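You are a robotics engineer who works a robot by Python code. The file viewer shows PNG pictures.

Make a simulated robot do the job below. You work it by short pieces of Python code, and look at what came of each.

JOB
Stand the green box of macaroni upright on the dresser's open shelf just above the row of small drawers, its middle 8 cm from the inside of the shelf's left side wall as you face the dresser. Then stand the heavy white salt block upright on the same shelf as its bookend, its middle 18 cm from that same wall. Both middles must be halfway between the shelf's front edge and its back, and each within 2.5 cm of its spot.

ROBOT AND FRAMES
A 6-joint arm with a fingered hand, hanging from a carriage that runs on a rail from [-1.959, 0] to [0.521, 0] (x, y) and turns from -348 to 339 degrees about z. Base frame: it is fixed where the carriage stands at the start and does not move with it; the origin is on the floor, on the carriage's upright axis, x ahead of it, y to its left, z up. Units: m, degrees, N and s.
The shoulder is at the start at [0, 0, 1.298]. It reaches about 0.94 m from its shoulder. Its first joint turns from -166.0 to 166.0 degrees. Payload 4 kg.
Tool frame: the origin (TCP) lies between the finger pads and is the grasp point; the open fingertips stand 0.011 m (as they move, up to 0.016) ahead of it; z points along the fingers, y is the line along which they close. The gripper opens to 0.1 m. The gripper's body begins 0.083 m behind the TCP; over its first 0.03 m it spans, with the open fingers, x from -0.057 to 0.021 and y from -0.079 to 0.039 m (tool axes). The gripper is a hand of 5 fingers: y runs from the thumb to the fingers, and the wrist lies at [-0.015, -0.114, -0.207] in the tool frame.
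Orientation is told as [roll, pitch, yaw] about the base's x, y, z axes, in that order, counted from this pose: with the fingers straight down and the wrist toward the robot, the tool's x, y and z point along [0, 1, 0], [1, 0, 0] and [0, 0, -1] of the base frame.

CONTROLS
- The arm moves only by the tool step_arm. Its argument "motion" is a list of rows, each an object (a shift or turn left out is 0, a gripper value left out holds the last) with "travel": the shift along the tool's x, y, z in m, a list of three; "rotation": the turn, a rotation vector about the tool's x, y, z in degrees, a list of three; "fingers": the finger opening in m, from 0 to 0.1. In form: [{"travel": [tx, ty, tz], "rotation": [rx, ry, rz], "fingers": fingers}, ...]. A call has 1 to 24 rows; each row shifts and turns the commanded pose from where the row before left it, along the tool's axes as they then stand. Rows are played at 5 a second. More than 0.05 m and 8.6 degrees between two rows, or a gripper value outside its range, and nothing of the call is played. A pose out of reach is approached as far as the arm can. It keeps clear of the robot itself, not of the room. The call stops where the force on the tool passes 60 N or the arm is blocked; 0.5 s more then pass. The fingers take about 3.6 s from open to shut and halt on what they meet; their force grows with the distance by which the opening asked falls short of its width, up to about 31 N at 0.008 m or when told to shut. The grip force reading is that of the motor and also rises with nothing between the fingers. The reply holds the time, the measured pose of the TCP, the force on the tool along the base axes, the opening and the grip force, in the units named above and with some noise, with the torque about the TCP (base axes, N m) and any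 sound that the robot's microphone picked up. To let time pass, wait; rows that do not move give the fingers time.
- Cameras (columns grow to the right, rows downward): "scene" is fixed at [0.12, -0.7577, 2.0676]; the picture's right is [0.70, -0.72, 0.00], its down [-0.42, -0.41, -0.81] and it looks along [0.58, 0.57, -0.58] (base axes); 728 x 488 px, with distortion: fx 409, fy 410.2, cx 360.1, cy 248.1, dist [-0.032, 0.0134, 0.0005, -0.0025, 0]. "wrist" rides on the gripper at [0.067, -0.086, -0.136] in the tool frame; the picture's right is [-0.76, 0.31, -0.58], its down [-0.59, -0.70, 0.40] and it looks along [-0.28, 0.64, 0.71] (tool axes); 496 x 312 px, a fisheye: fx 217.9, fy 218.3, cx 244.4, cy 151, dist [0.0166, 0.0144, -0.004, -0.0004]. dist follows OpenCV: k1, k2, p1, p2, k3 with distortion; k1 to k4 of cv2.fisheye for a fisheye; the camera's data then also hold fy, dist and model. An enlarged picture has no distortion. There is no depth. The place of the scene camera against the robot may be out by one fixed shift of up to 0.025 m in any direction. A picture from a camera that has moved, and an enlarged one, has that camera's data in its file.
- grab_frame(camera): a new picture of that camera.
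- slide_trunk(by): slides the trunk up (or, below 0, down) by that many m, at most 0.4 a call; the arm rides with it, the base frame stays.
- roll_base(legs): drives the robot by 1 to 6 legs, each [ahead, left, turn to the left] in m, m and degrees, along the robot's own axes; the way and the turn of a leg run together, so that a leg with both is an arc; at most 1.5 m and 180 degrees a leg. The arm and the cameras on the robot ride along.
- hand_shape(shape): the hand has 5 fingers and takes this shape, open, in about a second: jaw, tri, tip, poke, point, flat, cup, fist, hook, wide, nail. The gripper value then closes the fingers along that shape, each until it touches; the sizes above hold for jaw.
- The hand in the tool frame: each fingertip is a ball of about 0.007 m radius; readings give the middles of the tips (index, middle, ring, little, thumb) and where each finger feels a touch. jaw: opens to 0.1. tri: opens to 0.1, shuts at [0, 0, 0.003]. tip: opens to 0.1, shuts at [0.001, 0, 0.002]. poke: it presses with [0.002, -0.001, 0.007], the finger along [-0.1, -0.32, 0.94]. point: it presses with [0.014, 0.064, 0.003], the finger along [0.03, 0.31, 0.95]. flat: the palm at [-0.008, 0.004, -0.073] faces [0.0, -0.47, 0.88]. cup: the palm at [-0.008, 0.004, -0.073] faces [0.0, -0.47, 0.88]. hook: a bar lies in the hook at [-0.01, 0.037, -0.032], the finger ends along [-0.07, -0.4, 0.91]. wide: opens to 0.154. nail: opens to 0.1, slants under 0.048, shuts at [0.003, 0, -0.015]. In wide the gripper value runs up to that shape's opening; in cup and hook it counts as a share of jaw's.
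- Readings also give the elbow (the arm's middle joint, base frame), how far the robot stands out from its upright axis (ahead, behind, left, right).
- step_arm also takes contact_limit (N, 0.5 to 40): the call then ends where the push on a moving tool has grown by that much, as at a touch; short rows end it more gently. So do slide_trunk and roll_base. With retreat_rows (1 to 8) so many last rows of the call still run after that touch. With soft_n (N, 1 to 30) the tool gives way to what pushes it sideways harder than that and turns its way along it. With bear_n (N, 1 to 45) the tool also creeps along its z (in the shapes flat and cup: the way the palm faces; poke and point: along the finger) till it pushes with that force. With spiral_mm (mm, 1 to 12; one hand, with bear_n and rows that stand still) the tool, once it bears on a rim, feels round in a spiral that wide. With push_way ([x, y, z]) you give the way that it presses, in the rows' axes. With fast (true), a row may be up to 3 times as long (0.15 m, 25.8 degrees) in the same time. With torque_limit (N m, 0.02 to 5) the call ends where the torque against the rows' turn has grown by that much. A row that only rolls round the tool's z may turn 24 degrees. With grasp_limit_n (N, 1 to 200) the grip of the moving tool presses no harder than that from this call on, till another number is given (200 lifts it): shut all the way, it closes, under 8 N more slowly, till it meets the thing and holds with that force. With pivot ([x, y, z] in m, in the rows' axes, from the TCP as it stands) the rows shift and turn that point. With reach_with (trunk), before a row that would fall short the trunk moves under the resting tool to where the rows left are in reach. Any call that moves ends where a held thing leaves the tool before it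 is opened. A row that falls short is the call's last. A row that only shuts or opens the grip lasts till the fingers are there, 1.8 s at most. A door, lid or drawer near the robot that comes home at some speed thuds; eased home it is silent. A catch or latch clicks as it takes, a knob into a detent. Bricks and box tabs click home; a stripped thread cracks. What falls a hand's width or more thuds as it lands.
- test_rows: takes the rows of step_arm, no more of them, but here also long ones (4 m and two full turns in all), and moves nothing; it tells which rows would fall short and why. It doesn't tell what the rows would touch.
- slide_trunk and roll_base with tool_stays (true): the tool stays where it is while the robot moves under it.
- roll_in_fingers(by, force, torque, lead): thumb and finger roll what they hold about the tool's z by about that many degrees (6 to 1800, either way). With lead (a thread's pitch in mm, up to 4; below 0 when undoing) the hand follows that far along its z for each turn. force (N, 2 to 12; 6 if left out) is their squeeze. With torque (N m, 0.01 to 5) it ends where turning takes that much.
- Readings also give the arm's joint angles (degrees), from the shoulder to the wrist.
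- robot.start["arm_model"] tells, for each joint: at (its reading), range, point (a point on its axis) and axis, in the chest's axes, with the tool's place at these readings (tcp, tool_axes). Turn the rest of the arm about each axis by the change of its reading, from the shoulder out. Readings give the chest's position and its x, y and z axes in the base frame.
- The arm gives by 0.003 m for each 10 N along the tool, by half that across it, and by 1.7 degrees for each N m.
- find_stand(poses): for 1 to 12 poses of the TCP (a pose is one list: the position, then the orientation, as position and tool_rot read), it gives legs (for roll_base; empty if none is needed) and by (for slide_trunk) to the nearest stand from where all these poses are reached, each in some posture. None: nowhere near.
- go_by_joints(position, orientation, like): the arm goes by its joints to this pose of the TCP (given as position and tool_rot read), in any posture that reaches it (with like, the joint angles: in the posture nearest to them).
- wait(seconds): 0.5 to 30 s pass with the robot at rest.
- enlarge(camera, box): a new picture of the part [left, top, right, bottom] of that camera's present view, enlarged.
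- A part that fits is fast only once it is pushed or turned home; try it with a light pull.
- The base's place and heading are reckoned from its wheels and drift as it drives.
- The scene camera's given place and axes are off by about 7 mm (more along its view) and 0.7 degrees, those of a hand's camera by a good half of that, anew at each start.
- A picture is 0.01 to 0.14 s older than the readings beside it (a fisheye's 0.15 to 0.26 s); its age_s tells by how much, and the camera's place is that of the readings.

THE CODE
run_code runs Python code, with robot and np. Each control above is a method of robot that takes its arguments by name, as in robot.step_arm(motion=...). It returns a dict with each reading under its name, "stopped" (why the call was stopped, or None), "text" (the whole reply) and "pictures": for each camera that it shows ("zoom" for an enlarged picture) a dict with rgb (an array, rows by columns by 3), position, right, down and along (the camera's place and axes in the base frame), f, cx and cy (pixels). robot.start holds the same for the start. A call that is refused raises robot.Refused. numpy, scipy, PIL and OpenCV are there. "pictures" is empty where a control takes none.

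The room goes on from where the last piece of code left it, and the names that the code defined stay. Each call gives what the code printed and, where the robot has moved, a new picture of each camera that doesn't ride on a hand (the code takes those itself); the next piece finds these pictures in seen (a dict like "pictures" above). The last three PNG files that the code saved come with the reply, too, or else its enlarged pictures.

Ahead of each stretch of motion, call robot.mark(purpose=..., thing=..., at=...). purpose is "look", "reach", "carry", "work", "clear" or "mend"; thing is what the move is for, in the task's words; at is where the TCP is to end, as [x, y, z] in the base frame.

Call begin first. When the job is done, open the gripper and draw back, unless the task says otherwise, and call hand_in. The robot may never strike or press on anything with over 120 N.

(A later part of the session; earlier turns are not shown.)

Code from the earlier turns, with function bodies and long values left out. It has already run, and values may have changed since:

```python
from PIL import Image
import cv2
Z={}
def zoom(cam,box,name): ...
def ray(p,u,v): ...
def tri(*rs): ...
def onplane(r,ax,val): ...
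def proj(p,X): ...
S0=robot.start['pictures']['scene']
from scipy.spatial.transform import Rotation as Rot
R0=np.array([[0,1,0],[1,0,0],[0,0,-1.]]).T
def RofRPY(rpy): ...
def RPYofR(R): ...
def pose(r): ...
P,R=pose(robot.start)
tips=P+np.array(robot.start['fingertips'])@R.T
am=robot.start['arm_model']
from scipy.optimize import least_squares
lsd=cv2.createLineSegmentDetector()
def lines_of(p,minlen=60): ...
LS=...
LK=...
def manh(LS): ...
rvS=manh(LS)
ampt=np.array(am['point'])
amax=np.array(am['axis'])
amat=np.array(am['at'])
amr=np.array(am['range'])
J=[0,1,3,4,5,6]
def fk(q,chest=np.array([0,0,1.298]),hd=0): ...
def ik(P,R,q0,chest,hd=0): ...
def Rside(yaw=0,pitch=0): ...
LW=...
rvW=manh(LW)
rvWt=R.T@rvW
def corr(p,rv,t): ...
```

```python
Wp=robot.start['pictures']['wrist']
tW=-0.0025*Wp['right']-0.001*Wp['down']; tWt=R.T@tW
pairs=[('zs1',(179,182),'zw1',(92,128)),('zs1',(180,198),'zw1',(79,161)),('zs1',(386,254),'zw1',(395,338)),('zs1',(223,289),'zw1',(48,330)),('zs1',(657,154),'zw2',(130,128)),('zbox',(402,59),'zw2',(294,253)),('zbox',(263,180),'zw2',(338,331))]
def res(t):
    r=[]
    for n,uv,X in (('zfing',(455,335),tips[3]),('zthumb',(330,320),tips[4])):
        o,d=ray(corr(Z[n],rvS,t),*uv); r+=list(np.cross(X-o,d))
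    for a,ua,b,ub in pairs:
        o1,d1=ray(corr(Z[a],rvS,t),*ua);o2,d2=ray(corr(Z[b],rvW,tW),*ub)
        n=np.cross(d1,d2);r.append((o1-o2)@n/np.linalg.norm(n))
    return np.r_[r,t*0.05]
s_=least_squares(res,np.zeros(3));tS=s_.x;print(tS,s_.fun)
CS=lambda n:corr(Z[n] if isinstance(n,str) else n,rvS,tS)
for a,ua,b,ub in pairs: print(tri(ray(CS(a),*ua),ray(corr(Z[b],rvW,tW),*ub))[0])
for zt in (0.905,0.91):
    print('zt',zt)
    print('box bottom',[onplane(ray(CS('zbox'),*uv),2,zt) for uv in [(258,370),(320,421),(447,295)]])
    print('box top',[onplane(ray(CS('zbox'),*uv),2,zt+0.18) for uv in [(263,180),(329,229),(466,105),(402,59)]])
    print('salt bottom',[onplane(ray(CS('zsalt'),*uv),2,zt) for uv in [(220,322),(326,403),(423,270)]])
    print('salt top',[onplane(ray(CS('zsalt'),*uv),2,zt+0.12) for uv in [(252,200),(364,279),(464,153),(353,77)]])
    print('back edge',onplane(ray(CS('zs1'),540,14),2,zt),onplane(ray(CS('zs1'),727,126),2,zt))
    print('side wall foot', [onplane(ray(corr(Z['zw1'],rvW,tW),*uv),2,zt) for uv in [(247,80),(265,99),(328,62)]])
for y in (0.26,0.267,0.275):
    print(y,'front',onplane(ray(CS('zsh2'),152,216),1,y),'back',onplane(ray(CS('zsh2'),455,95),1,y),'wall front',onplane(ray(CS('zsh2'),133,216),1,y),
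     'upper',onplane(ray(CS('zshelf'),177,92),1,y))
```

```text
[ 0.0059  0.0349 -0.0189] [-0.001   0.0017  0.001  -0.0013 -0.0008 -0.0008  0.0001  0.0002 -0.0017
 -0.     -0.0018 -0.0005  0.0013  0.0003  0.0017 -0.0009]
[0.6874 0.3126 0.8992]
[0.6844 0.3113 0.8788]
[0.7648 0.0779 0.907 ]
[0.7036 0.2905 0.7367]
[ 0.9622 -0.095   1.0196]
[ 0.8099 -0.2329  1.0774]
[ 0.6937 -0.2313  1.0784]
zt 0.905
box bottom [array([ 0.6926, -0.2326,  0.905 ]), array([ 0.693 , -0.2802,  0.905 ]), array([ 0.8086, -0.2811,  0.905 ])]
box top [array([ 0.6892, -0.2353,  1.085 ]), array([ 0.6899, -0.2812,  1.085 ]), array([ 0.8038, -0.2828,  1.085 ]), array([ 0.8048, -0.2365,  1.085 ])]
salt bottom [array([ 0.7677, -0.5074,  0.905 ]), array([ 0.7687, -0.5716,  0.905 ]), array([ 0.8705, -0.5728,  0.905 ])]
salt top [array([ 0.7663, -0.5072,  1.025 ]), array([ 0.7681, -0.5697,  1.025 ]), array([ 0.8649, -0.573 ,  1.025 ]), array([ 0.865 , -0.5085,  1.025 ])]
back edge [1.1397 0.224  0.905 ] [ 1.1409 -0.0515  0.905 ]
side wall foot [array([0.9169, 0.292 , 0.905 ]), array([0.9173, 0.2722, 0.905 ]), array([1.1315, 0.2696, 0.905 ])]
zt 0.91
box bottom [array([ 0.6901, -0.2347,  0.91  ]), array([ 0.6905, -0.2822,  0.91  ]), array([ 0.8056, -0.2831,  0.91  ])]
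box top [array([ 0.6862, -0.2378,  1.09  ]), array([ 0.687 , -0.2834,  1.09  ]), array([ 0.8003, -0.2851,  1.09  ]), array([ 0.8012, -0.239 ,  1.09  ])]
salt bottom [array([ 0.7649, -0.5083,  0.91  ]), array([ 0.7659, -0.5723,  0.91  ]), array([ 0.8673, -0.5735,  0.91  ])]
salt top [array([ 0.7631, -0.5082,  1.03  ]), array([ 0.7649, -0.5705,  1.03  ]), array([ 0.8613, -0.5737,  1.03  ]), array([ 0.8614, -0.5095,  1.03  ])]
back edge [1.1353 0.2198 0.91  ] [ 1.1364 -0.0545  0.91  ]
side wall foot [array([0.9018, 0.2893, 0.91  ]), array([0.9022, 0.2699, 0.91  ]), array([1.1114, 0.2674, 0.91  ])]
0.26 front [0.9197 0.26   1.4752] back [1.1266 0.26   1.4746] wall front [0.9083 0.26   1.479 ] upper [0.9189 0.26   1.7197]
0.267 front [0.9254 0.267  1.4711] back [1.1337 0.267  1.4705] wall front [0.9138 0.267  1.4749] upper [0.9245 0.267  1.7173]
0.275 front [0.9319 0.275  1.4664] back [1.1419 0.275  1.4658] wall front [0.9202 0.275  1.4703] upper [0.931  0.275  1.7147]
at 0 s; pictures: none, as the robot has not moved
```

```python
def intool(r,xt,P=P,R=R):
    o,d=r;return onplane((R.T@(o-P),R.T@d),0,xt)
print('little PIP',intool(ray(CS('zfing'),380,330),-0.053),'MCP',intool(ray(CS('zfing'),262,272),-0.048))
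print('middle PIP',intool(ray(CS('zfing'),398,189),-0.019),'MCP',intool(ray(CS('zfing'),235,115),-0.011))
print('thumb IP',intool(ray(CS('zthumb'),326,271),-0.009),'MCP',intool(ray(CS('zthumb'),313,100),0))
cw=corr(Z['zwf'],rvW,tW)
print('index PIP',intool(ray(cw,236,50),0.016),'base',intool(ray(cw,305,38),0.012),'thumb IP',intool(ray(cw,120,362),0.009),'thumb MCP',intool(ray(cw,235,310),0.0))
for cx in (0.18,0.21,0.24,0.27):
  for cz in (1.298,1.35,1.40,1.46):
    out=[]
    for nm,Pp in dict(pre=[0.62,-0.26,1.03],preshelf=[0.80,0.06,1.60],shelf=[1.012,0.19,1.60],presalt=[0.72,-0.54,1.0],salt=[0.81,-0.545,0.995]).items():
        q,e=ik(np.array(Pp),Rside(8),[0,30,0,90,0,-30,80],np.array([cx,0,cz]))
        out.append(f"{nm} el{q[3]:.0f} j4 {q[4]:.0f} e{e*1000:.0f}")
    print(cx,cz,' | '.join(out))
```

```text
little PIP [-0.053   0.0347 -0.0473] MCP [-0.048   0.0187 -0.0763]
middle PIP [-0.019   0.0579 -0.0368] MCP [-0.011   0.0349 -0.0744]
thumb IP [-0.009  -0.0555 -0.0192] MCP [ 0.     -0.0447 -0.0527]
index PIP [ 0.016   0.036  -0.0391] base [ 0.012   0.0243 -0.0667] thumb IP [ 0.009  -0.0584 -0.0229] thumb MCP [ 0.     -0.0444 -0.0481]
0.18 1.298 pre el123 j4 -15 e0 | preshelf el90 j4 84 e14 | shelf el11 j4 51 e41 | presalt el59 j4 -30 e0 | salt el25 j4 -23 e0
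0.18 1.35 pre el116 j4 -14 e0 | preshelf el98 j4 84 e13 | shelf el11 j4 53 e28 | presalt el46 j4 -30 e0 | salt el13 j4 -20 e16
0.18 1.4 pre el107 j4 -13 e0 | preshelf el104 j4 84 e11 | shelf el11 j4 56 e18 | presalt el15 j4 -33 e2 | salt el13 j4 -17 e36
0.18 1.46 pre el95 j4 -14 e0 | preshelf el109 j4 84 e5 | shelf el11 j4 58 e9 | presalt el14 j4 -27 e27 | salt el13 j4 -13 e63
0.21 1.298 pre el126 j4 -22 e0 | preshelf el97 j4 84 e23 | shelf el10 j4 56 e25 | presalt el64 j4 -33 e0 | salt el41 j4 -25 e0
0.21 1.35 pre el118 j4 -20 e0 | preshelf el105 j4 84 e22 | shelf el11 j4 59 e12 | presalt el52 j4 -33 e0 | salt el14 j4 -26 e5
0.21 1.4 pre el110 j4 -20 e0 | preshelf el110 j4 84 e20 | shelf el11 j4 62 e2 | presalt el32 j4 -35 e0 | salt el13 j4 -22 e24
0.21 1.46 pre el98 j4 -20 e0 | preshelf el116 j4 84 e14 | shelf el32 j4 64 e0 | presalt el15 j4 -33 e20 | salt el13 j4 -17 e51
0.24 1.298 pre el129 j4 -30 e0 | preshelf el104 j4 84 e31 | shelf el10 j4 62 e11 | presalt el68 j4 -37 e0 | salt el49 j4 -27 e0
0.24 1.35 pre el121 j4 -28 e0 | preshelf el111 j4 84 e30 | shelf el22 j4 66 e0 | presalt el57 j4 -37 e0 | salt el30 j4 -29 e0
0.24 1.4 pre el112 j4 -28 e0 | preshelf el117 j4 84 e27 | shelf el39 j4 68 e0 | presalt el40 j4 -38 e0 | salt el14 j4 -27 e14
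0.24 1.46 pre el100 j4 -28 e0 | preshelf el122 j4 84 e21 | shelf el49 j4 68 e0 | presalt el15 j4 -38 e14 | salt el13 j4 -22 e40
0.27 1.298 pre el131 j4 -40 e0 | preshelf el109 j4 84 e37 | shelf el23 j4 69 e0 | presalt el72 j4 -40 e0 | salt el56 j4 -30 e0
0.27 1.35 pre el123 j4 -38 e0 | preshelf el117 j4 84 e36 | shelf el43 j4 71 e0 | presalt el61 j4 -40 e0 | salt el41 j4 -31 e0
0.27 1.4 pre el114 j4 -37 e0 | preshelf el122 j4 84 e33 | shelf el53 j4 72 e0 | presalt el46 j4 -41 e0 | salt el14 j4 -32 e6
0.27 1.46 pre el101 j4 -38 e0 | preshelf el128 j4 84 e28 | shelf el61 j4 72 e0 | presalt el16 j4 -43 e9 | salt el14 j4 -26 e31
at 0 s; pictures: none, as the robot has not moved
```

```python
for cx in (0.21,0.225,0.24):
    print(cx)
    q=[0,30,0,90,0,-30,80]
    for Pp,yw in [([0.735,-0.257,1.2],5),([0.77,-0.24,1.42],5),([0.80,-0.2,1.58],5),([0.84,-0.12,1.615],5),([0.9,-0.04,1.615],5),([0.96,0.06,1.615],5),([1.0,0.14,1.615],5),([1.014,0.189,1.615],5),([1.014,0.189,1.585],5),([1.025,0.195,1.585],5),([0.945,0.183,1.585],5),([0.94,0.1,1.585],8),([0.9,0.0,1.585],8)]:
        q,e=ik(np.array(Pp),Rside(yw),q,np.array([cx,0,1.478]))
        print('  ',Pp,q.round(0),round(e,4))
    for Pp in ([0.70,-0.54,1.0],[0.803,-0.543,0.995]):
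        print('   salt',ik(np.array(Pp),Rside(0),q,np.array([cx,0,1.298])))
q1,e=ik(np.array([0.40,-0.267,1.02]),Rside(5),[40,0,0,110,0,-30,80],np.array([0,0,1.298]));print(q1,e)
for s in np.linspace(0,1,6): print(fk(amat+(q1-amat)*s)[0])
print(RPYofR(Rside(5)))
```

```text
0.21
   [0.735, -0.257, 1.2] [ 26.  -1.   0. 112.   6. -20.  88.] 0.0
   [0.77, -0.24, 1.42] [ 17.  22.   0. 127.  27. -56.  67.] 0.0
   [0.8, -0.2, 1.58] [  4.  57.   0. 120.  84. -62.   7.] 0.0017
   [0.84, -0.12, 1.615] [ -7.  63.   0. 112.  84. -50.   8.] 0.0006
   [0.9, -0.04, 1.615] [-16.  65.   0.  97.  74. -40.  24.] 0.0
   [0.96, 0.06, 1.615] [-24.  71.   0.  75.  69. -28.  40.] 0.0
   [1.0, 0.14, 1.615] [-29.  81.   0.  47.  66. -17.  55.] 0.0
   [1.014, 0.189, 1.615] [-32.  96.   0.  12.  65.  -7.  74.] 0.0015
   [1.014, 0.189, 1.585] [-32.  97.   0.   2.  64.  -4.  82.] 0.0001
   [1.025, 0.195, 1.585] [-32.  93.   0.  12.  63.  -7.  77.] 0.0059
   [0.945, 0.183, 1.585] [-37.  98.   0.   2.  78.  -4.  80.] 0.0344
   [0.94, 0.1, 1.585] [-32.  99.   0.   2.  78.  -6.  79.] 0.0709
   [0.9, 0.0, 1.585] [-26. 102.   0.   2.  84.  -9.  75.] 0.1158
   salt (array([ 66.0931,  55.7515,   0.    ,   2.    , -48.0398,  33.1546,
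        66.1618]), np.float64(0.0586670029089492))
   salt (array([ 52.4066,  59.115 ,   0.    ,   2.    , -22.7399,  31.4934,
        79.478 ]), np.float64(0.02912583044783812))
0.225
   [0.735, -0.257, 1.2] [ 28.  -3.   0. 114.   5. -20.  88.] 0.0
   [0.77, -0.24, 1.42] [ 18.  21.   0. 130.  27. -58.  67.] 0.0
   [0.8, -0.2, 1.58] [  4.  55.   0. 124.  84. -62.   6.] 0.0074
   [0.84, -0.12, 1.615] [ -8.  62.   0. 115.  84. -50.   6.] 0.0065
   [0.9, -0.04, 1.615] [-16.  64.   0. 101.  77. -40.  20.] 0.0
   [0.96, 0.06, 1.615] [-25.  70.   0.  79.  71. -28.  36.] 0.0
   [1.0, 0.14, 1.615] [-30.  78.   0.  54.  68. -19.  51.] 0.0
   [1.014, 0.189, 1.615] [-33.  87.   0.  31.  68. -12.  64.] 0.0
   [1.014, 0.189, 1.585] [-33.  83.   0.  36.  68. -12.  63.] 0.0
   [1.025, 0.195, 1.585] [-33.  88.   0.  22.  66.  -9.  71.] 0.0
   [0.945, 0.183, 1.585] [-37.  71.   0.  67.  75. -16.  44.] 0.0
   [0.94, 0.1, 1.585] [-29.  65.   0.  85.  72. -28.  35.] 0.0
   [0.9, 0.0, 1.585] [-20.  60.   0. 103.  75. -39.  22.] 0.0
   salt (array([ 61.543 ,  22.9818,   0.    ,  76.1989, -24.8333,  -8.3499,
        93.8411]), np.float64(2.9702106853293256e-08))
   salt (array([ 51.041 ,  34.3872,   0.    ,  56.4387, -14.0523,  -0.8067,
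        90.1999]), np.float64(1.1385048338517268e-09))
0.24
   [0.735, -0.257, 1.2] [ 29.  -5.   0. 116.   3. -21.  89.] 0.0
   [0.77, -0.24, 1.42] [ 19.  20.   0. 132.  26. -59.  67.] 0.0
   [0.8, -0.2, 1.58] [  5.  54.   0. 127.  84. -63.   5.] 0.0129
   [0.84, -0.12, 1.615] [ -8.  60.   0. 119.  84. -50.   5.] 0.0123
   [0.9, -0.04, 1.615] [-17.  64.   0. 104.  80. -40.  15.] 0.0
   [0.96, 0.06, 1.615] [-25.  69.   0.  83.  73. -28.  33.] 0.0
   [1.0, 0.14, 1.615] [-31.  76.   0.  60.  70. -19.  47.] 0.0
   [1.014, 0.189, 1.615] [-34.  83.   0.  41.  70. -14.  58.] 0.0
   [1.014, 0.189, 1.585] [-34.  79.   0.  45.  70. -13.  58.] 0.0
   [1.025, 0.195, 1.585] [-34.  83.   0.  36.  68. -12.  63.] 0.0
   [0.945, 0.183, 1.585] [-37.  70.   0.  72.  77. -16.  41.] 0.0
   [0.94, 0.1, 1.585] [-29.  64.   0.  89.  74. -28.  31.] 0.0
   [0.9, 0.0, 1.585] [-21.  59.   0. 106.  78. -39.  18.] 0.0
   salt (array([ 63.3345,  21.809 ,   0.    ,  78.0456, -26.6847,  -8.828 ,
        94.407 ]), np.float64(6.980435987193969e-14))
   salt (array([ 52.4304,  32.4056,   0.    ,  59.8539, -15.4517,  -2.1834,
        90.6012]), np.float64(2.5837579166826132e-12))
[ 48.2291 -16.2593   0.     125.9327 -17.1879 -18.864   95.7078] 2.4488559156858887e-10
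[0.3649 0.1073 0.9817]
[0.4234 0.0593 0.9753]
[ 0.4635 -0.01    0.9777]
[ 0.4764 -0.0948  0.9876]
[ 0.4559 -0.185   1.0027]
[ 0.4   -0.267  1.02 ]
[ 90.  -0. -85.]
at 0 s; pictures: none, as the robot has not moved
```

```python
robot.mark(purpose='reach',thing='green box of macaroni',at=[0.732,-0.257,1.02])
r=robot.go_by_joints(position=[0.385,-0.267,1.02],orientation=[90,0,-85],like=[50,-18,0,127,-19,-19,96])
print(r['text'])
OBS=[]
def snap(r,tag,size=50):
    P,R=pose(r);tp=P+np.array(r['fingertips'])@R.T
    u,v=proj(CS(S0),P-0.03*R[:,2])[0]
    bx=[int(max(0,u-size*0.75)),int(max(0,v-size/2)),int(min(728,u+size*0.75)),int(min(488,v+size/2))]
    p=robot.enlarge(camera='scene',box=bx)['pictures']['zoom'];Z[tag]=p
    im=p['rgb'].copy()
    for x,y in proj(CS(p),tp): cv2.circle(im,(int(round(x)),int(round(y))),3,(255,0,0),-1)
    Image.fromarray(im).save(tag+'.png');OBS.append((tag,r,tp));print(tag,proj(CS(p),tp).round(0).tolist())
snap(r,'h1')
if r['stopped'] is None and np.linalg.norm(np.array(r['position'])-[0.385,-0.267,1.02])<0.01:
    r=robot.roll_base(legs=[[0.235,0,0]]);print(r['text'])
    snap(r,'h2',70)
    Z['w2']=robot.grab_frame(camera='wrist')['pictures']['wrist'];r2=r
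    Image.fromarray(Z['w2']['rgb']).resize((992,624),Image.LANCZOS).save('w.png')
```

```text
Traceback (most recent call last):
  File "code12", line 3, in <module>
    r=robot.go_by_joints(position=[0.385,-0.267,1.02],orientation=[90,0,-85],like=[50,-18,0,127,-19,-19,96])
Refused: it found no way there; nothing moved
at 0 s; pictures: scene
```

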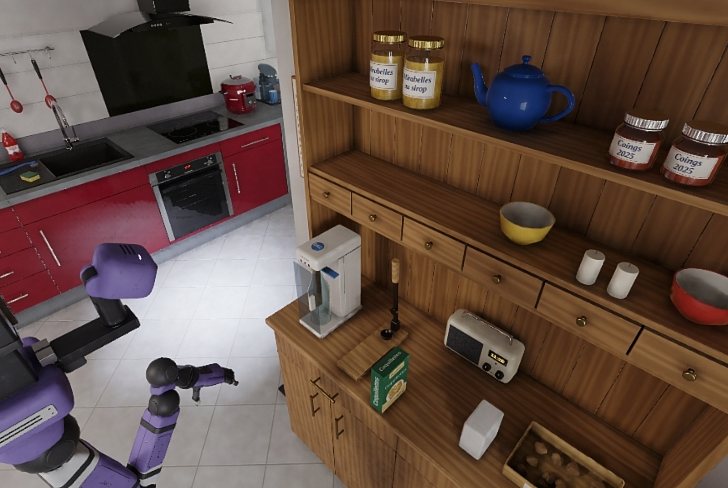

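```python
def rows_from(P0,R0_,poses,fing=None):
    rows=[];Pc,Rc=P0,R0_
    for i,(Pn,Rn) in enumerate(poses):
        row={'travel':[float(x) for x in Rc.T@(Pn-Pc)],'rotation':[float(x) for x in Rot.from_matrix(Rc.T@Rn).as_rotvec(degrees=True)]}
        if fing is not None:
            f=fing[i] if hasattr(fing,'__len__') else fing
            if f is not None: row['fingers']=float(f)
        rows.append(row);Pc,Rc=Pn,Rn
    return rows
def rowmax(rows): return len(rows),max(np.linalg.norm(x['travel']) for x in rows),max(np.linalg.norm(x['rotation']) for x in rows)
print(robot.find_stand(poses=[[0.385,-0.267,1.02,90,0,-85]])['text'])
for tx in (0.385,0.6):
    q1,e=ik(np.array([tx,-0.267,1.02]),Rside(5),[40,0,0,110,0,-30,80],np.array([0,0,1.298]))
    poses=[fk(amat+(q1-amat)*s)[:2] for s in np.linspace(0,1,19)[1:]]
    rows=rows_from(P,R,poses);print(rowmax(rows))
    print(robot.test_rows(motion=rows)['text'])
```

```text
legs: []
by: 0.0
(18, np.float64(0.028066426559850456), np.float64(6.778859655967307))
every row is in reach
fingertips at the last pose, as now bent (base frame): [[0.39, -0.322, 1.025], [0.394, -0.324, 1.008], [0.39, -0.324, 0.991], [0.369, -0.322, 0.976], [0.383, -0.209, 1.019]]
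(18, np.float64(0.034307518180688445), np.float64(6.895833510423756))
every row is in reach
fingertips at the last pose, as now bent (base frame): [[0.605, -0.322, 1.024], [0.609, -0.324, 1.007], [0.605, -0.324, 0.99], [0.583, -0.322, 0.975], [0.598, -0.209, 1.018]]
at 0 s; pictures: scene
```

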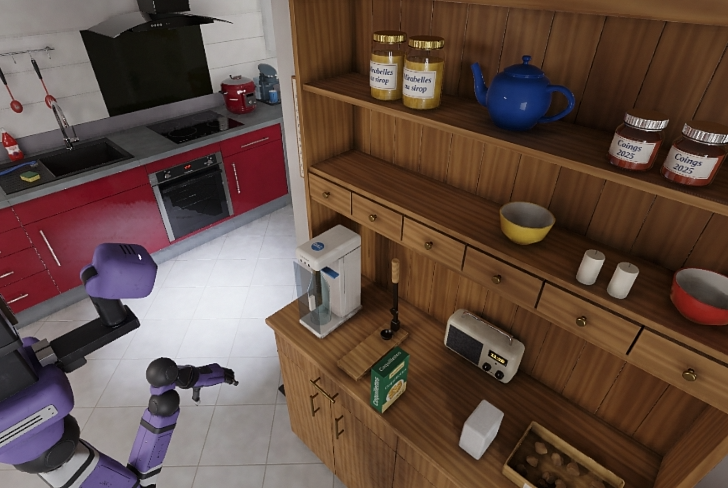

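```python
OBS=[]
def snap(r,tag,size=50):
    P,R=pose(r);tp=P+np.array(r['fingertips'])@R.T
    u,v=proj(CS(S0),P-0.03*R[:,2])[0]
    bx=[int(max(0,u-size*0.75)),int(max(0,v-size/2)),int(min(728,u+size*0.75)),int(min(488,v+size/2))]
    if bx[3]-bx[1]<10: print('out of view');return
    p=robot.enlarge(camera='scene',box=bx)['pictures']['zoom'];Z[tag]=p
    im=p['rgb'].copy()
    for x,y in proj(CS(p),tp): cv2.circle(im,(int(round(x)),int(round(y))),3,(255,0,0),-1)
    Image.fromarray(im).save(tag+'.png');OBS.append((tag,r,tp));print(tag,proj(CS(p),tp).round(0).tolist())
def wrist(tag):
    Z[tag]=robot.grab_frame(camera='wrist')['pictures']['wrist']
    Image.fromarray(Z[tag]['rgb']).resize((992,624),Image.LANCZOS).save(tag+'.png')
q1,e=ik(np.array([0.385,-0.267,1.02]),Rside(5),[40,0,0,110,0,-30,80],np.array([0,0,1.298]))
poses=[fk(amat+(q1-amat)*s)[:2] for s in np.linspace(0,1,17)[1:]]
rows=rows_from(P,R,poses);print(rowmax(rows))
t=robot.test_rows(motion=rows)['text'];print(t)
assert t.startswith('every row')
robot.mark(purpose='reach',thing='green box of macaroni',at=[0.732,-0.257,1.02])
r=robot.step_arm(motion=rows);print(r['text'])
snap(r,'h1')
if r['stopped'] is None and np.linalg.norm(np.array(r['position'])-[0.385,-0.267,1.02])<0.01:
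    r=robot.roll_base(legs=[[0.235,0,0]]);print(r['text'])
    snap(r,'h2',70);wrist('w2');r2=r
```

```text
(16, np.float64(0.03153874787195004), np.float64(7.622863886058715))
every row is in reach
fingertips at the last pose, as now bent (base frame): [[0.389, -0.322, 1.025], [0.394, -0.324, 1.008], [0.39, -0.324, 0.991], [0.368, -0.322, 0.976], [0.383, -0.209, 1.019]]
clock: 2.1
position: [0.4573, -0.0184, 0.9769]
tool_rot: [32.4, -10.2, -37.5]
force: [-0.4, 0.8, -0.1]
moment: [0.0, -0.02, -0.01]
gripper_width: 0.0998
grip_force: 0.1
shape: jaw
fingertips: [[0.0056, 0.0546, 0.0006], [-0.0112, 0.0566, 0.0041], [-0.0288, 0.0572, 0.0001], [-0.0433, 0.0534, -0.021], [0.0003, -0.0573, 0.0037]]
joint angles: [9.4, -4.6, 0.0, 137.8, -10.7, -76.9, 48.3]
elbow: [0.0095, -0.0008, 0.9242]
out of reach, approached as far as the arm can: row 7 (row 7: the arm can't take that pose from this posture; short by 0.018 m and 5.0 degrees)
joints allow a turn about the tool's z of: [0.0, 0.0]
trunk travel left (down, up): [-0.411, 0.189]
robot x, y, heading: [0.0004, -0.0009, 0.1]
stands out: [0.516, 0.094, 0.094, 0.105]
chest position: [-0.0015, -0.0004, 1.298]
chest axes: [[1.0, 0.0, -0.0001], [0.0, 1.0, 0.0], [0.0001, 0.0, 1.0]]
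h1 [[564.0, 188.0], [582.0, 242.0], [590.0, 301.0], [568.0, 354.0], [217.0, 292.0]]
at 2 s; pictures: scene, h1.png
```

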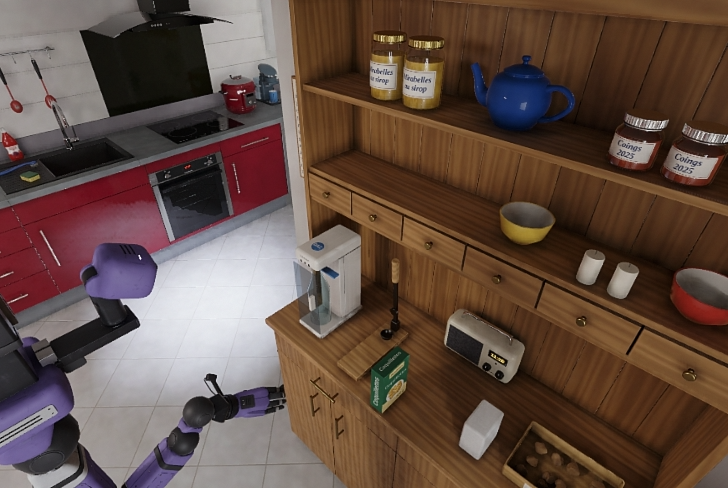

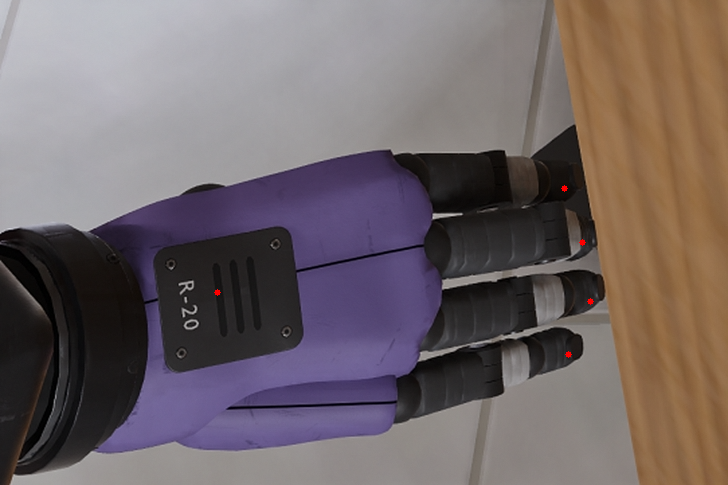

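```python
def jac(q):
    p0,r0,_=fk(q);Jm=[]
    for j in J:
        qq=np.array(q,float);qq[j]+=0.01;p,r_,_=fk(qq)
        Jm.append(np.r_[p-p0,0.3*Rot.from_matrix(r_@r0.T).as_rotvec()]/np.radians(0.01))
    return np.array(Jm).T
for i,s in enumerate(np.linspace(0,1,17)):
    q=amat+(q1-amat)*s;Jm=jac(q);print(i,q.round(1),round(np.linalg.det(Jm)*1e3,3),np.linalg.svd(Jm)[1][-1].round(4))
qn=np.array(r['joint angles']);print(fk(qn)[0],RPYofR(fk(qn)[1]))
P1,R1=pose(r)
poses=[fk(qn+(q1-qn)*s)[:2] for s in np.linspace(0,1,11)[1:]]
rows=rows_from(P1,R1,poses);print(rowmax(rows))
print(robot.test_rows(motion=rows)['text'])
wrist('w1');r1=r
zoom('scene',[170,360,290,440],'hcam')
```

```text
0 [ -14.2    4.7    0.   144.4  -21.  -114.4   30.7] 0.378 0.0722
1 [ -10.1    3.3    0.   143.3  -21.  -108.4   34.8] 0.33 0.0612
2 [  -5.9    1.9    0.   142.2  -21.  -102.3   39. ] 0.277 0.0498
3 [ -1.8   0.5   0.  141.2 -21.  -96.3  43.1] 0.219 0.0382
4 [  2.4  -0.9   0.  140.1 -21.  -90.3  47.2] 0.156 0.0266
5 [  6.5  -2.4   0.  139.  -21.1 -84.3  51.4] 0.091 0.0151
6 [ 10.7  -3.8   0.  138.  -21.1 -78.3  55.5] 0.024 0.0039
7 [ 14.8  -5.2   0.  136.9 -21.1 -72.3  59.7] -0.043 0.0069
8 [ 19.   -6.6   0.  135.8 -21.1 -66.3  63.8] -0.109 0.0171
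9 [ 23.1  -8.    0.  134.7 -21.1 -60.3  67.9] -0.173 0.0266
10 [ 27.3  -9.4   0.  133.7 -21.2 -54.3  72.1] -0.233 0.0354
11 [ 31.4 -10.8   0.  132.6 -21.2 -48.3  76.2] -0.288 0.0432
12 [ 35.6 -12.2   0.  131.5 -21.2 -42.2  80.4] -0.337 0.0501
13 [ 39.7 -13.6   0.  130.5 -21.2 -36.2  84.5] -0.379 0.056
14 [ 43.9 -15.    0.  129.4 -21.2 -30.2  88.7] -0.414 0.0607
15 [ 48.  -16.4   0.  128.3 -21.3 -24.2  92.8] -0.439 0.0643
16 [ 52.2 -17.8   0.  127.2 -21.3 -18.2  96.9] -0.455 0.0667
[ 0.4578 -0.0185  0.9773] [ 32.4414 -10.145  -37.5639]
(10, np.float64(0.02891623746834366), np.float64(7.54722620394188))
every row is in reach
fingertips at the last pose, as now bent (base frame): [[0.39, -0.322, 1.027], [0.394, -0.324, 1.01], [0.39, -0.324, 0.993], [0.369, -0.322, 0.978], [0.383, -0.209, 1.021]]
hcam (485, 728, 3) {'position': array([ 0.12  , -0.7577,  2.0676]), 'right': array([ 0.6982, -0.7159,  0.    ]), 'down': array([-0.4174, -0.407 , -0.8125]), 'along': array([ 0.5817,  0.5673, -0.583 ]), 'f': 2445.1, 'cx': 1145.6, 'cy': -668.3, 'age_s': 0.05}
at 2 s; pictures: scene, w1.png, hcam.png
```

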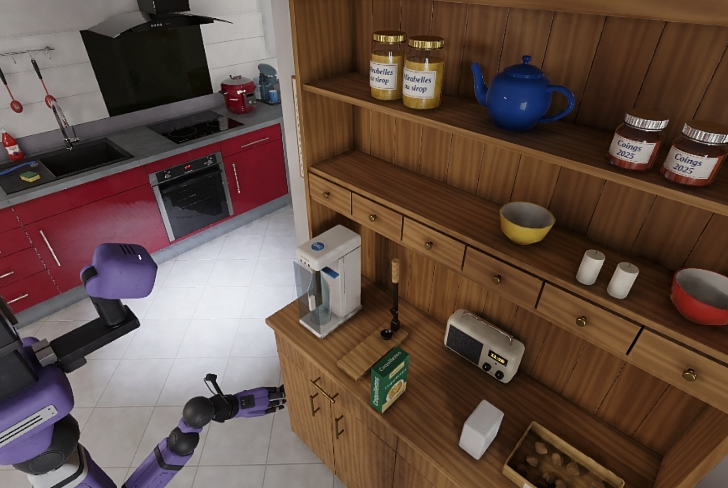

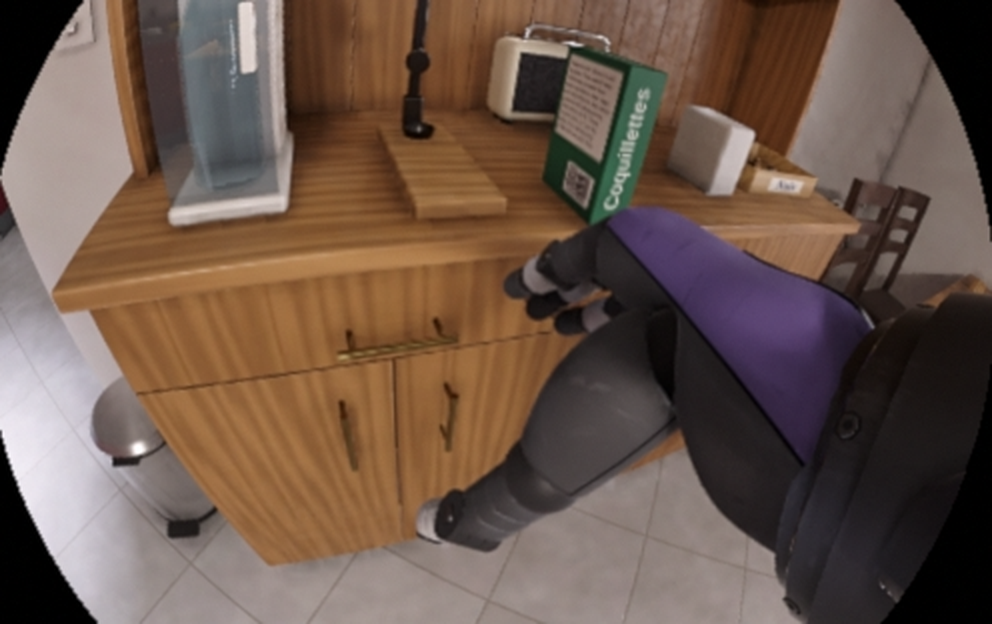

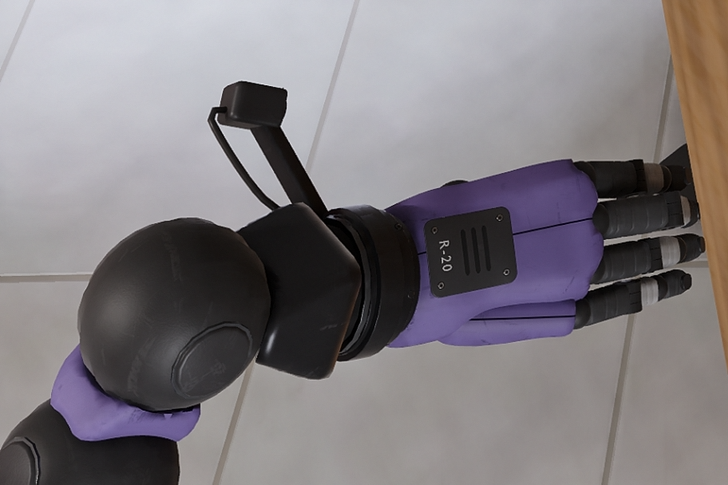

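```python
print(np.linalg.det(jac(qn))*1e3)
zoom('wrist',[255,15,355,115],'w1box')
zoom('wrist',[325,45,385,105],'w1salt')
zoom('wrist',[20,50,160,165],'w1left')
```

```text
0.008751817862816837
w1box (496, 496, 3) {'position': array([0.3594, 0.0363, 1.1102]), 'right': array([-0.3502, -0.927 ,  0.1346]), 'down': array([-0.6303,  0.1269, -0.7658]), 'along': array([ 0.6928, -0.353 , -0.6288]), 'f': 801.9, 'cx': -28.4, 'cy': 629.4, 'age_s': 0.21}
w1salt (496, 496, 3) {'position': array([0.3594, 0.0363, 1.1102]), 'right': array([-0.3502, -0.927 ,  0.1346]), 'down': array([-0.6303,  0.1269, -0.7658]), 'along': array([ 0.6928, -0.353 , -0.6288]), 'f': 1173.8, 'cx': -461.0, 'cy': 739.1, 'age_s': 0.21}
w1left (496, 496, 3) {'position': array([0.3594, 0.0363, 1.1102]), 'right': array([-0.3502, -0.927 ,  0.1346]), 'down': array([-0.6303,  0.1269, -0.7658]), 'along': array([ 0.6928, -0.353 , -0.6288]), 'f': 366.0, 'cx': 645.0, 'cy': 374.8, 'age_s': 0.21}
at 2 s; pictures: w1box.png, w1salt.png, w1left.png
```

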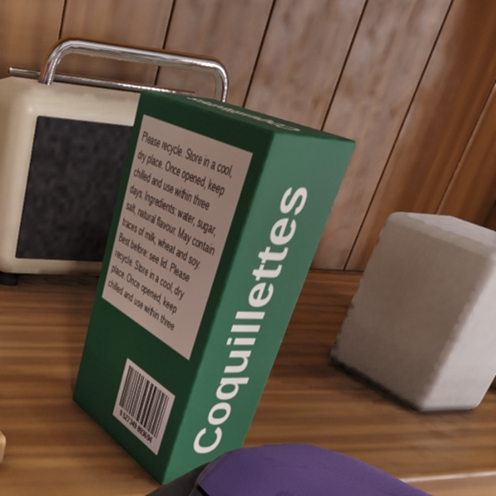

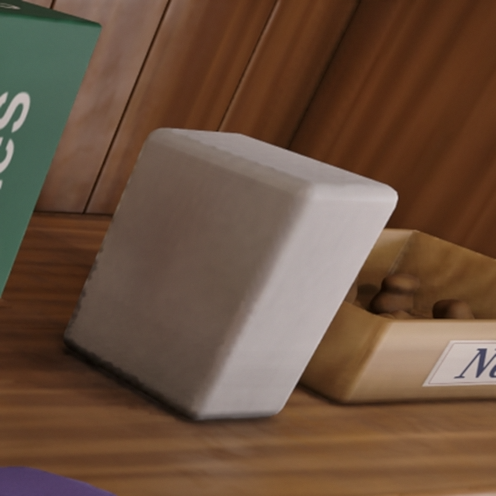

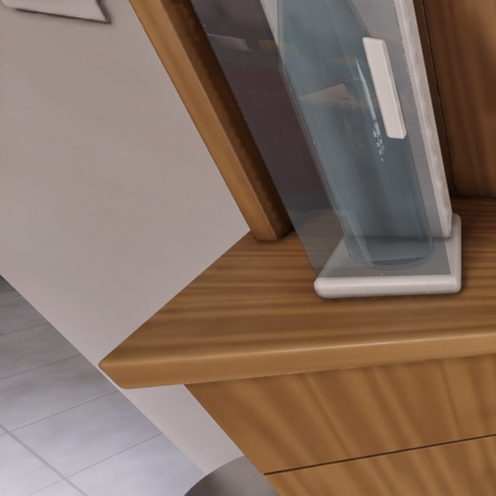

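```python
CAMT=np.stack([R.T@Wp['right'],R.T@Wp['down'],R.T@Wp['along']],1)
def CW(n):
    p=Z[n] if isinstance(n,str) else n
    Rt=np.stack([p['right'],p['down'],p['along']],1)@np.linalg.inv(CAMT)
    return corr(p,Rt@rvWt,Rt@tWt)
pairs+=[('zbox',(402,59),'w1box',(141,91)),('zbox',(263,180),'w1box',(275,133)),('zbox',(329,229),'w1box',(356,141)),('zbox',(258,370),'w1box',(162,486)),
 ('zs1',(179,182),'w1left',(99,364)),('zs1',(180,198),'w1left',(121,388)),('zs1',(223,289),'w1left',(263,474)),('zs1',(386,254),'w1left',(460,292)),
 ('zsalt',(252,200),'w1salt',(308,189)),('zsalt',(364,279),'w1salt',(401,190)),('zsalt',(326,403),'w1salt',(277,416)),('zsalt',(220,322),'w1salt',(194,421)),('zsalt',(353,77),'w1salt',(153,126))]
handobs=[('zfing',(455,335),tips[3]),('zthumb',(330,320),tips[4])]+[('h1',uv,OBS[0][2][i]) for i,uv in enumerate([(562,181),(580,236),(587,291),(566,346)])]
def res(t):
    r=[]
    for n,uv,X in handobs:
        o,d=ray(corr(Z[n],rvS,t),*uv); r+=list(np.cross(X-o,d)*0.6)
    for a,ua,b,ub in pairs:
        o1,d1=ray(corr(Z[a],rvS,t),*ua);o2,d2=ray(CW(b),*ub)
        n=np.cross(d1,d2);r.append((o1-o2)@n/np.linalg.norm(n))
    return np.r_[r,t*0.05]
s_=least_squares(res,np.zeros(3));tS=s_.x;print(tS,s_.fun)
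for a,ua,b,ub in pairs: print(a,b,tri(ray(CS(a),*ua),ray(CW(b),*ub))[0])
robot.mark(purpose='reach',thing='green box of macaroni',at=[0.732,-0.257,1.02])
try:
    r=robot.go_by_joints(position=[0.385,-0.267,1.02],orientation=[90,0,-85],like=[float(x) for x in q1]);print(r['text'])
except robot.Refused as e: print('refused',e)
```

```text
[ 0.0023  0.0254 -0.0104] [-0.0021  0.0016  0.0006 -0.0022  0.0006  0.0001 -0.0008 -0.0002 -0.0004
 -0.0011 -0.0002 -0.0005 -0.0006 -0.0004 -0.0004 -0.0009 -0.0002 -0.0004
  0.0015  0.0015  0.0001  0.0018 -0.0001  0.0014  0.0034 -0.0001 -0.0007
 -0.0007 -0.0005 -0.0019 -0.0021 -0.0009 -0.0045 -0.0021 -0.0021  0.0006
 -0.0005  0.0004  0.0001  0.0013 -0.0005]
zs1 zw1 [0.6888 0.3127 0.8979]
zs1 zw1 [0.6858 0.3113 0.8774]
zs1 zw1 [0.7677 0.0766 0.905 ]
zs1 zw1 [0.7055 0.2906 0.7341]
zs1 zw2 [ 0.9673 -0.0977  1.0183]
zbox zw2 [ 0.8138 -0.2368  1.0764]
zbox zw2 [ 0.6965 -0.2353  1.0774]
zbox w1box [ 0.8134 -0.2373  1.076 ]
zbox w1box [ 0.6951 -0.2366  1.0766]
zbox w1box [ 0.6955 -0.2836  1.0771]
zbox w1box [ 0.6949 -0.2369  0.9009]
zs1 w1left [0.6881 0.3098 0.8987]
zs1 w1left [0.6851 0.3085 0.8779]
zs1 w1left [0.7032 0.2865 0.7373]
zs1 w1left [0.7661 0.0739 0.9051]
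zsalt w1salt [ 0.7724 -0.5137  1.016 ]
zsalt w1salt [ 0.7731 -0.5775  1.0178]
zsalt w1salt [ 0.7718 -0.5795  0.9019]
zsalt w1salt [ 0.7699 -0.515   0.9025]
zsalt w1salt [ 0.8732 -0.5146  1.0174]
refused it found no way there; nothing moved
at 2 s; pictures: scene
```

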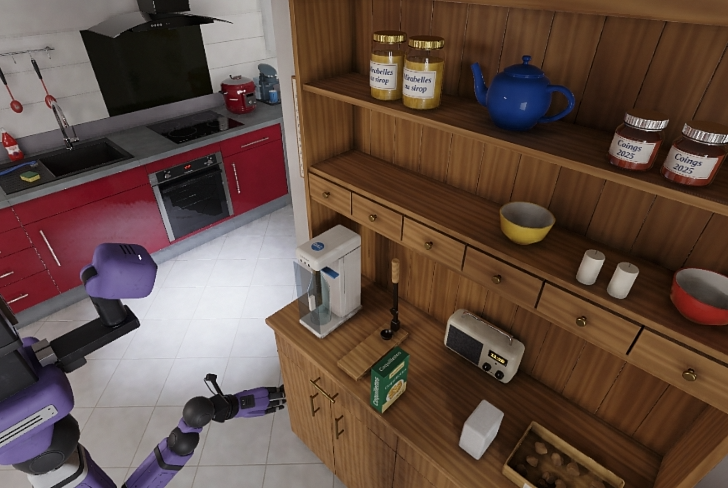

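```python
q1,e=ik(np.array([0.385,-0.266,1.02]),Rside(5),[40,0,0,110,0,-30,80],np.array([0,0,1.298]))
def cross_path(qa,qb,N=200):
    q=np.array(qa,float);Q=[q.copy()]
    for i in range(N):
        dq=((qb-q)/(N-i))[J]
        U,S,Vt=np.linalg.svd(jac(q));n=Vt[-1]
        w=np.exp(-(S[-1]/0.025)**2)
        dq=dq-w*n*(n@dq);q[J]+=dq;Q.append(q.copy())
    return np.array(Q)
print('null',np.linalg.svd(jac(qn))[2][-1])
Q=cross_path(qn,q1)
idx=[8,20,36,56,76,96,116,136,156,174,190,200]
for i in idx: print(Q[i].round(1),round(np.linalg.det(jac(Q[i]))*1e3,3))
poses=[fk(Q[i])[:2] for i in idx]
rows=rows_from(*fk(qn)[:2],poses);print(rowmax(rows))
t=robot.test_rows(motion=rows)['text'];print(t)
assert t.startswith('every row')
r=robot.step_arm(motion=rows);print(r['text'])
```

```text
null [-0.2078 -0.0269 -0.0001  0.7554  0.0001 -0.6209]
[ 10.7  -5.2   0.  137.4  -9.7 -74.6  49.1] -0.018
[ 12.6  -6.1   0.  136.8  -8.3 -71.   50.4] -0.057
[ 15.2  -7.2   0.  135.9  -7.  -66.3  52.7] -0.108
[ 18.9  -8.6   0.  134.9  -6.6 -60.5  56.5] -0.17
[ 23.   -9.9   0.  133.9  -7.5 -54.6  61.4] -0.229
[ 27.4 -11.2   0.  132.8  -9.2 -48.7  66.8] -0.283
[ 32.  -12.5   0.  131.8 -11.3 -42.9  72.5] -0.332
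[ 36.7 -13.8   0.  130.7 -13.5 -37.   78.2] -0.373
[ 41.5 -15.1   0.  129.7 -15.9 -31.1  84. ] -0.407
[ 45.7 -16.3   0.  128.7 -18.  -25.8  89.3] -0.431
[ 49.6 -17.3   0.  127.9 -19.9 -21.1  93.9] -0.446
[ 51.9 -17.9   0.  127.3 -21.1 -18.2  96.8] -0.453
(12, np.float64(0.029452624395424884), np.float64(7.447039702082038))
every row is in reach
fingertips at the last pose, as now bent (base frame): [[0.39, -0.321, 1.027], [0.394, -0.323, 1.01], [0.39, -0.323, 0.993], [0.369, -0.321, 0.978], [0.383, -0.208, 1.021]]
clock: 4.9
position: [0.3865, -0.2662, 1.0204]
tool_rot: [90.1, 0.2, -84.8]
force: [0.3, 0.9, -0.1]
moment: [0.01, 0.01, 0.01]
gripper_width: 0.0998
grip_force: 0.0
shape: jaw
fingertips: [[0.0056, 0.0546, 0.0006], [-0.0112, 0.0566, 0.0041], [-0.0288, 0.0572, 0.0001], [-0.0433, 0.0534, -0.021], [0.0003, -0.0573, 0.0037]]
joint angles: [52.2, -17.6, 0.0, 127.3, -21.5, -18.5, 97.3]
elbow: [-0.0444, 0.0574, 0.9326]
joints allow a turn about the tool's z of: [30.0, -100.0]
trunk travel left (down, up): [-0.411, 0.189]
robot x, y, heading: [0.0004, -0.0009, 0.1]
stands out: [0.403, 0.123, 0.14, 0.341]
chest position: [-0.0014, -0.0004, 1.298]
chest axes: [[1.0, 0.0, 0.0], [0.0, 1.0, 0.0], [0.0, 0.0, 1.0]]
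at 5 s; pictures: scene
```

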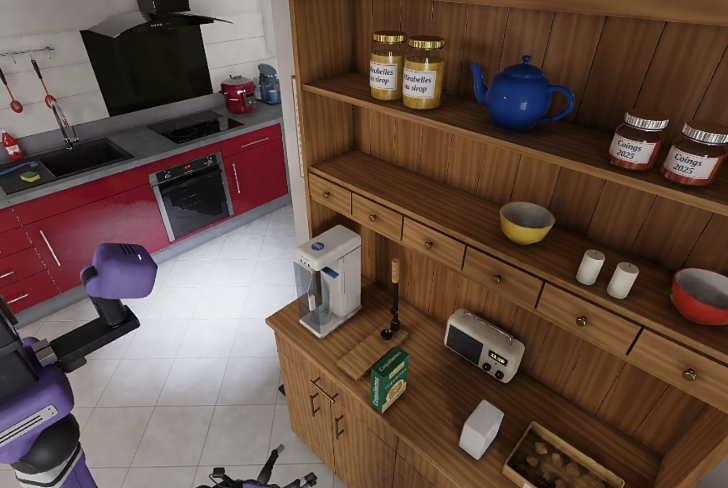

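```python
r15=r;wrist('w15')
zt=0.901
print('side wall foot', [onplane(ray(CW('zw1'),*uv),2,zt) for uv in [(247,80),(265,99),(328,62)]],[onplane(ray(CW('w1left'),*uv),2,zt) for uv in [(256,240),(277,240)]])
print('back edge',onplane(ray(CS('zs1'),540,14),2,zt),onplane(ray(CS('zs1'),727,126),2,zt))
for y in (0.267,0.272,0.277):
    print(y,'front',onplane(ray(CS('zsh2'),152,216),1,y),'back',onplane(ray(CS('zsh2'),455,95),1,y),'wall front',onplane(ray(CS('zsh2'),133,216),1,y),
     'upper',onplane(ray(CS('zshelf'),177,92),1,y))
def chk(Pp,Rr,ch,q0=[0,50,0,90,40,-30,60]):
    q,e=ik(np.array(Pp),Rr,q0,np.array(ch));Jm=jac(q)
    return q.round(0),round(e,4),round(np.sign(np.linalg.det(Jm))*np.linalg.svd(Jm)[1][-1],3)
for cx in (0.24,0.26):
  for Pp,yw,pt in [([0.78,-0.25,1.42],5,0),([0.81,-0.24,1.56],5,0),([0.81,-0.24,1.56],20,0),([0.81,-0.24,1.56],20,-10),([0.84,-0.17,1.615],20,0),([0.84,-0.17,1.615],25,-8),([0.9,-0.06,1.615],20,0),([0.96,0.06,1.615],12,0),([1.02,0.19,1.615],5,0),([1.03,0.19,1.585],5,0)]:
    print(cx,Pp,yw,pt,*chk(Pp,Rside(yw,pt),[cx,0,1.478]))
```

```text
side wall foot [array([0.9289, 0.2942, 0.901 ]), array([0.9294, 0.274 , 0.901 ]), array([1.1476, 0.2714, 0.901 ])] [array([0.9225, 0.2905, 0.901 ]), array([0.9228, 0.2713, 0.901 ])]
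back edge [1.1471 0.2247 0.901 ] [ 1.1483 -0.0538  0.901 ]
0.267 front [0.9295 0.267  1.474 ] back [1.1398 0.267  1.4733] wall front [0.9178 0.267  1.4778] upper [0.9286 0.267  1.7226]
0.272 front [0.9335 0.272  1.471 ] back [1.1449 0.272  1.4704] wall front [0.9218 0.272  1.4749] upper [0.9326 0.272  1.7209]
0.277 front [0.9375 0.277  1.4681] back [1.15   0.277  1.4675] wall front [0.9258 0.277  1.472 ] upper [0.9366 0.277  1.7193]
0.24 [0.78, -0.25, 1.42] 5 0 [ 21.  21.   0. 130.  22. -58.  71.] 0.0 -0.036
0.24 [0.81, -0.24, 1.56] 5 0 [ 11.  53.   0. 123.  80. -68.  10.] 0.0 -0.024
0.24 [0.81, -0.24, 1.56] 20 0 [ 19.  56.   0. 121.  84. -91.   6.] 0.0115 0.017
0.24 [0.81, -0.24, 1.56] 20 -10 [ 38.  40.   0. 123. -39. -57. 130.] 0.0 -0.047
0.24 [0.84, -0.17, 1.615] 20 0 [ 14.  54.   0. 121.  34. -84.  56.] 0.0 0.009
0.24 [0.84, -0.17, 1.615] 25 -8 [ 31.  52.   0. 120. -50. -65. 142.] 0.0 -0.032
0.24 [0.9, -0.06, 1.615] 20 0 [ -7.  62.   0. 110.  72. -65.  20.] 0.0 -0.041
0.24 [0.96, 0.06, 1.615] 12 0 [-23.  66.   0.  89.  69. -38.  32.] 0.0 -0.114
0.24 [1.02, 0.19, 1.615] 5 0 [-34.  85.   0.  37.  69. -13.  60.] 0.0 -0.045
0.24 [1.03, 0.19, 1.585] 5 0 [-33.  83.   0.  35.  68. -12.  64.] 0.0 -0.041
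0.26 [0.78, -0.25, 1.42] 5 0 [ 23.  19.   0. 133.  19. -60.  73.] 0.0 -0.03
0.26 [0.81, -0.24, 1.56] 5 0 [ 11.  52.   0. 127.  84. -69.   6.] 0.0054 -0.02
0.26 [0.81, -0.24, 1.56] 20 0 [ 20.  55.   0. 125.  84. -93.   6.] 0.0047 0.022
0.26 [0.81, -0.24, 1.56] 20 -10 [ 41.  40.   0. 126. -46. -57. 138.] 0.0 -0.043
0.26 [0.84, -0.17, 1.615] 20 0 [ 16.  53.   0. 125.  26. -87.  64.] 0.0 0.017
0.26 [0.84, -0.17, 1.615] 25 -8 [ 11.  60.   0. 123.  84. -88.   8.] 0.0161 0.012
0.26 [0.9, -0.06, 1.615] 20 0 [ -8.  63.   0. 114.  83. -65.   8.] 0.0 -0.038
0.26 [0.96, 0.06, 1.615] 12 0 [-24.  66.   0.  94.  73. -38.  27.] 0.0 -0.11
0.26 [1.02, 0.19, 1.615] 5 0 [-35.  81.   0.  48.  71. -14.  54.] 0.0 -0.063
0.26 [1.03, 0.19, 1.585] 5 0 [-34.  79.   0.  47.  70. -14.  57.] 0.0 -0.06
at 5 s; pictures: w15.png
```

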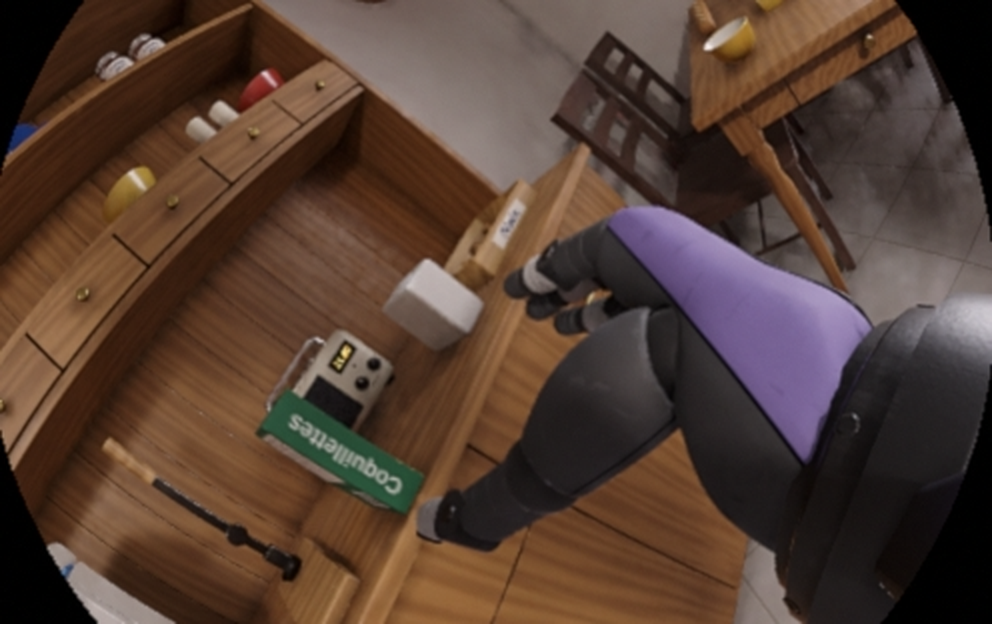

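```python
zoom('wrist',[120,180,220,270],'w15box')
zoom('wrist',[185,120,250,185],'w15salt')
zoom('wrist',[10,50,140,180],'w15dr')
```

```text
w15box (496, 496, 3) {'position': array([ 0.2425, -0.1943,  1.0877]), 'right': array([-0.5467, -0.3549, -0.7585]), 'down': array([ 0.3333,  0.7388, -0.5859]), 'along': array([ 0.7682, -0.573 , -0.2856]), 'f': 826.5, 'cx': 589.2, 'cy': -89.0, 'age_s': 0.187}
w15salt (496, 496, 3) {'position': array([ 0.2425, -0.1943,  1.0877]), 'right': array([-0.5467, -0.3549, -0.7585]), 'down': array([ 0.3333,  0.7388, -0.5859]), 'along': array([ 0.7682, -0.573 , -0.2856]), 'f': 1614.3, 'cx': 454.0, 'cy': 236.2, 'age_s': 0.187}
w15dr (496, 496, 3) {'position': array([ 0.2425, -0.1943,  1.0877]), 'right': array([-0.5467, -0.3549, -0.7585]), 'down': array([ 0.3333,  0.7388, -0.5859]), 'along': array([ 0.7682, -0.573 , -0.2856]), 'f': 210.2, 'cx': 450.6, 'cy': 450.6, 'age_s': 0.187}
at 5 s; pictures: w15box.png, w15salt.png, w15dr.png
```

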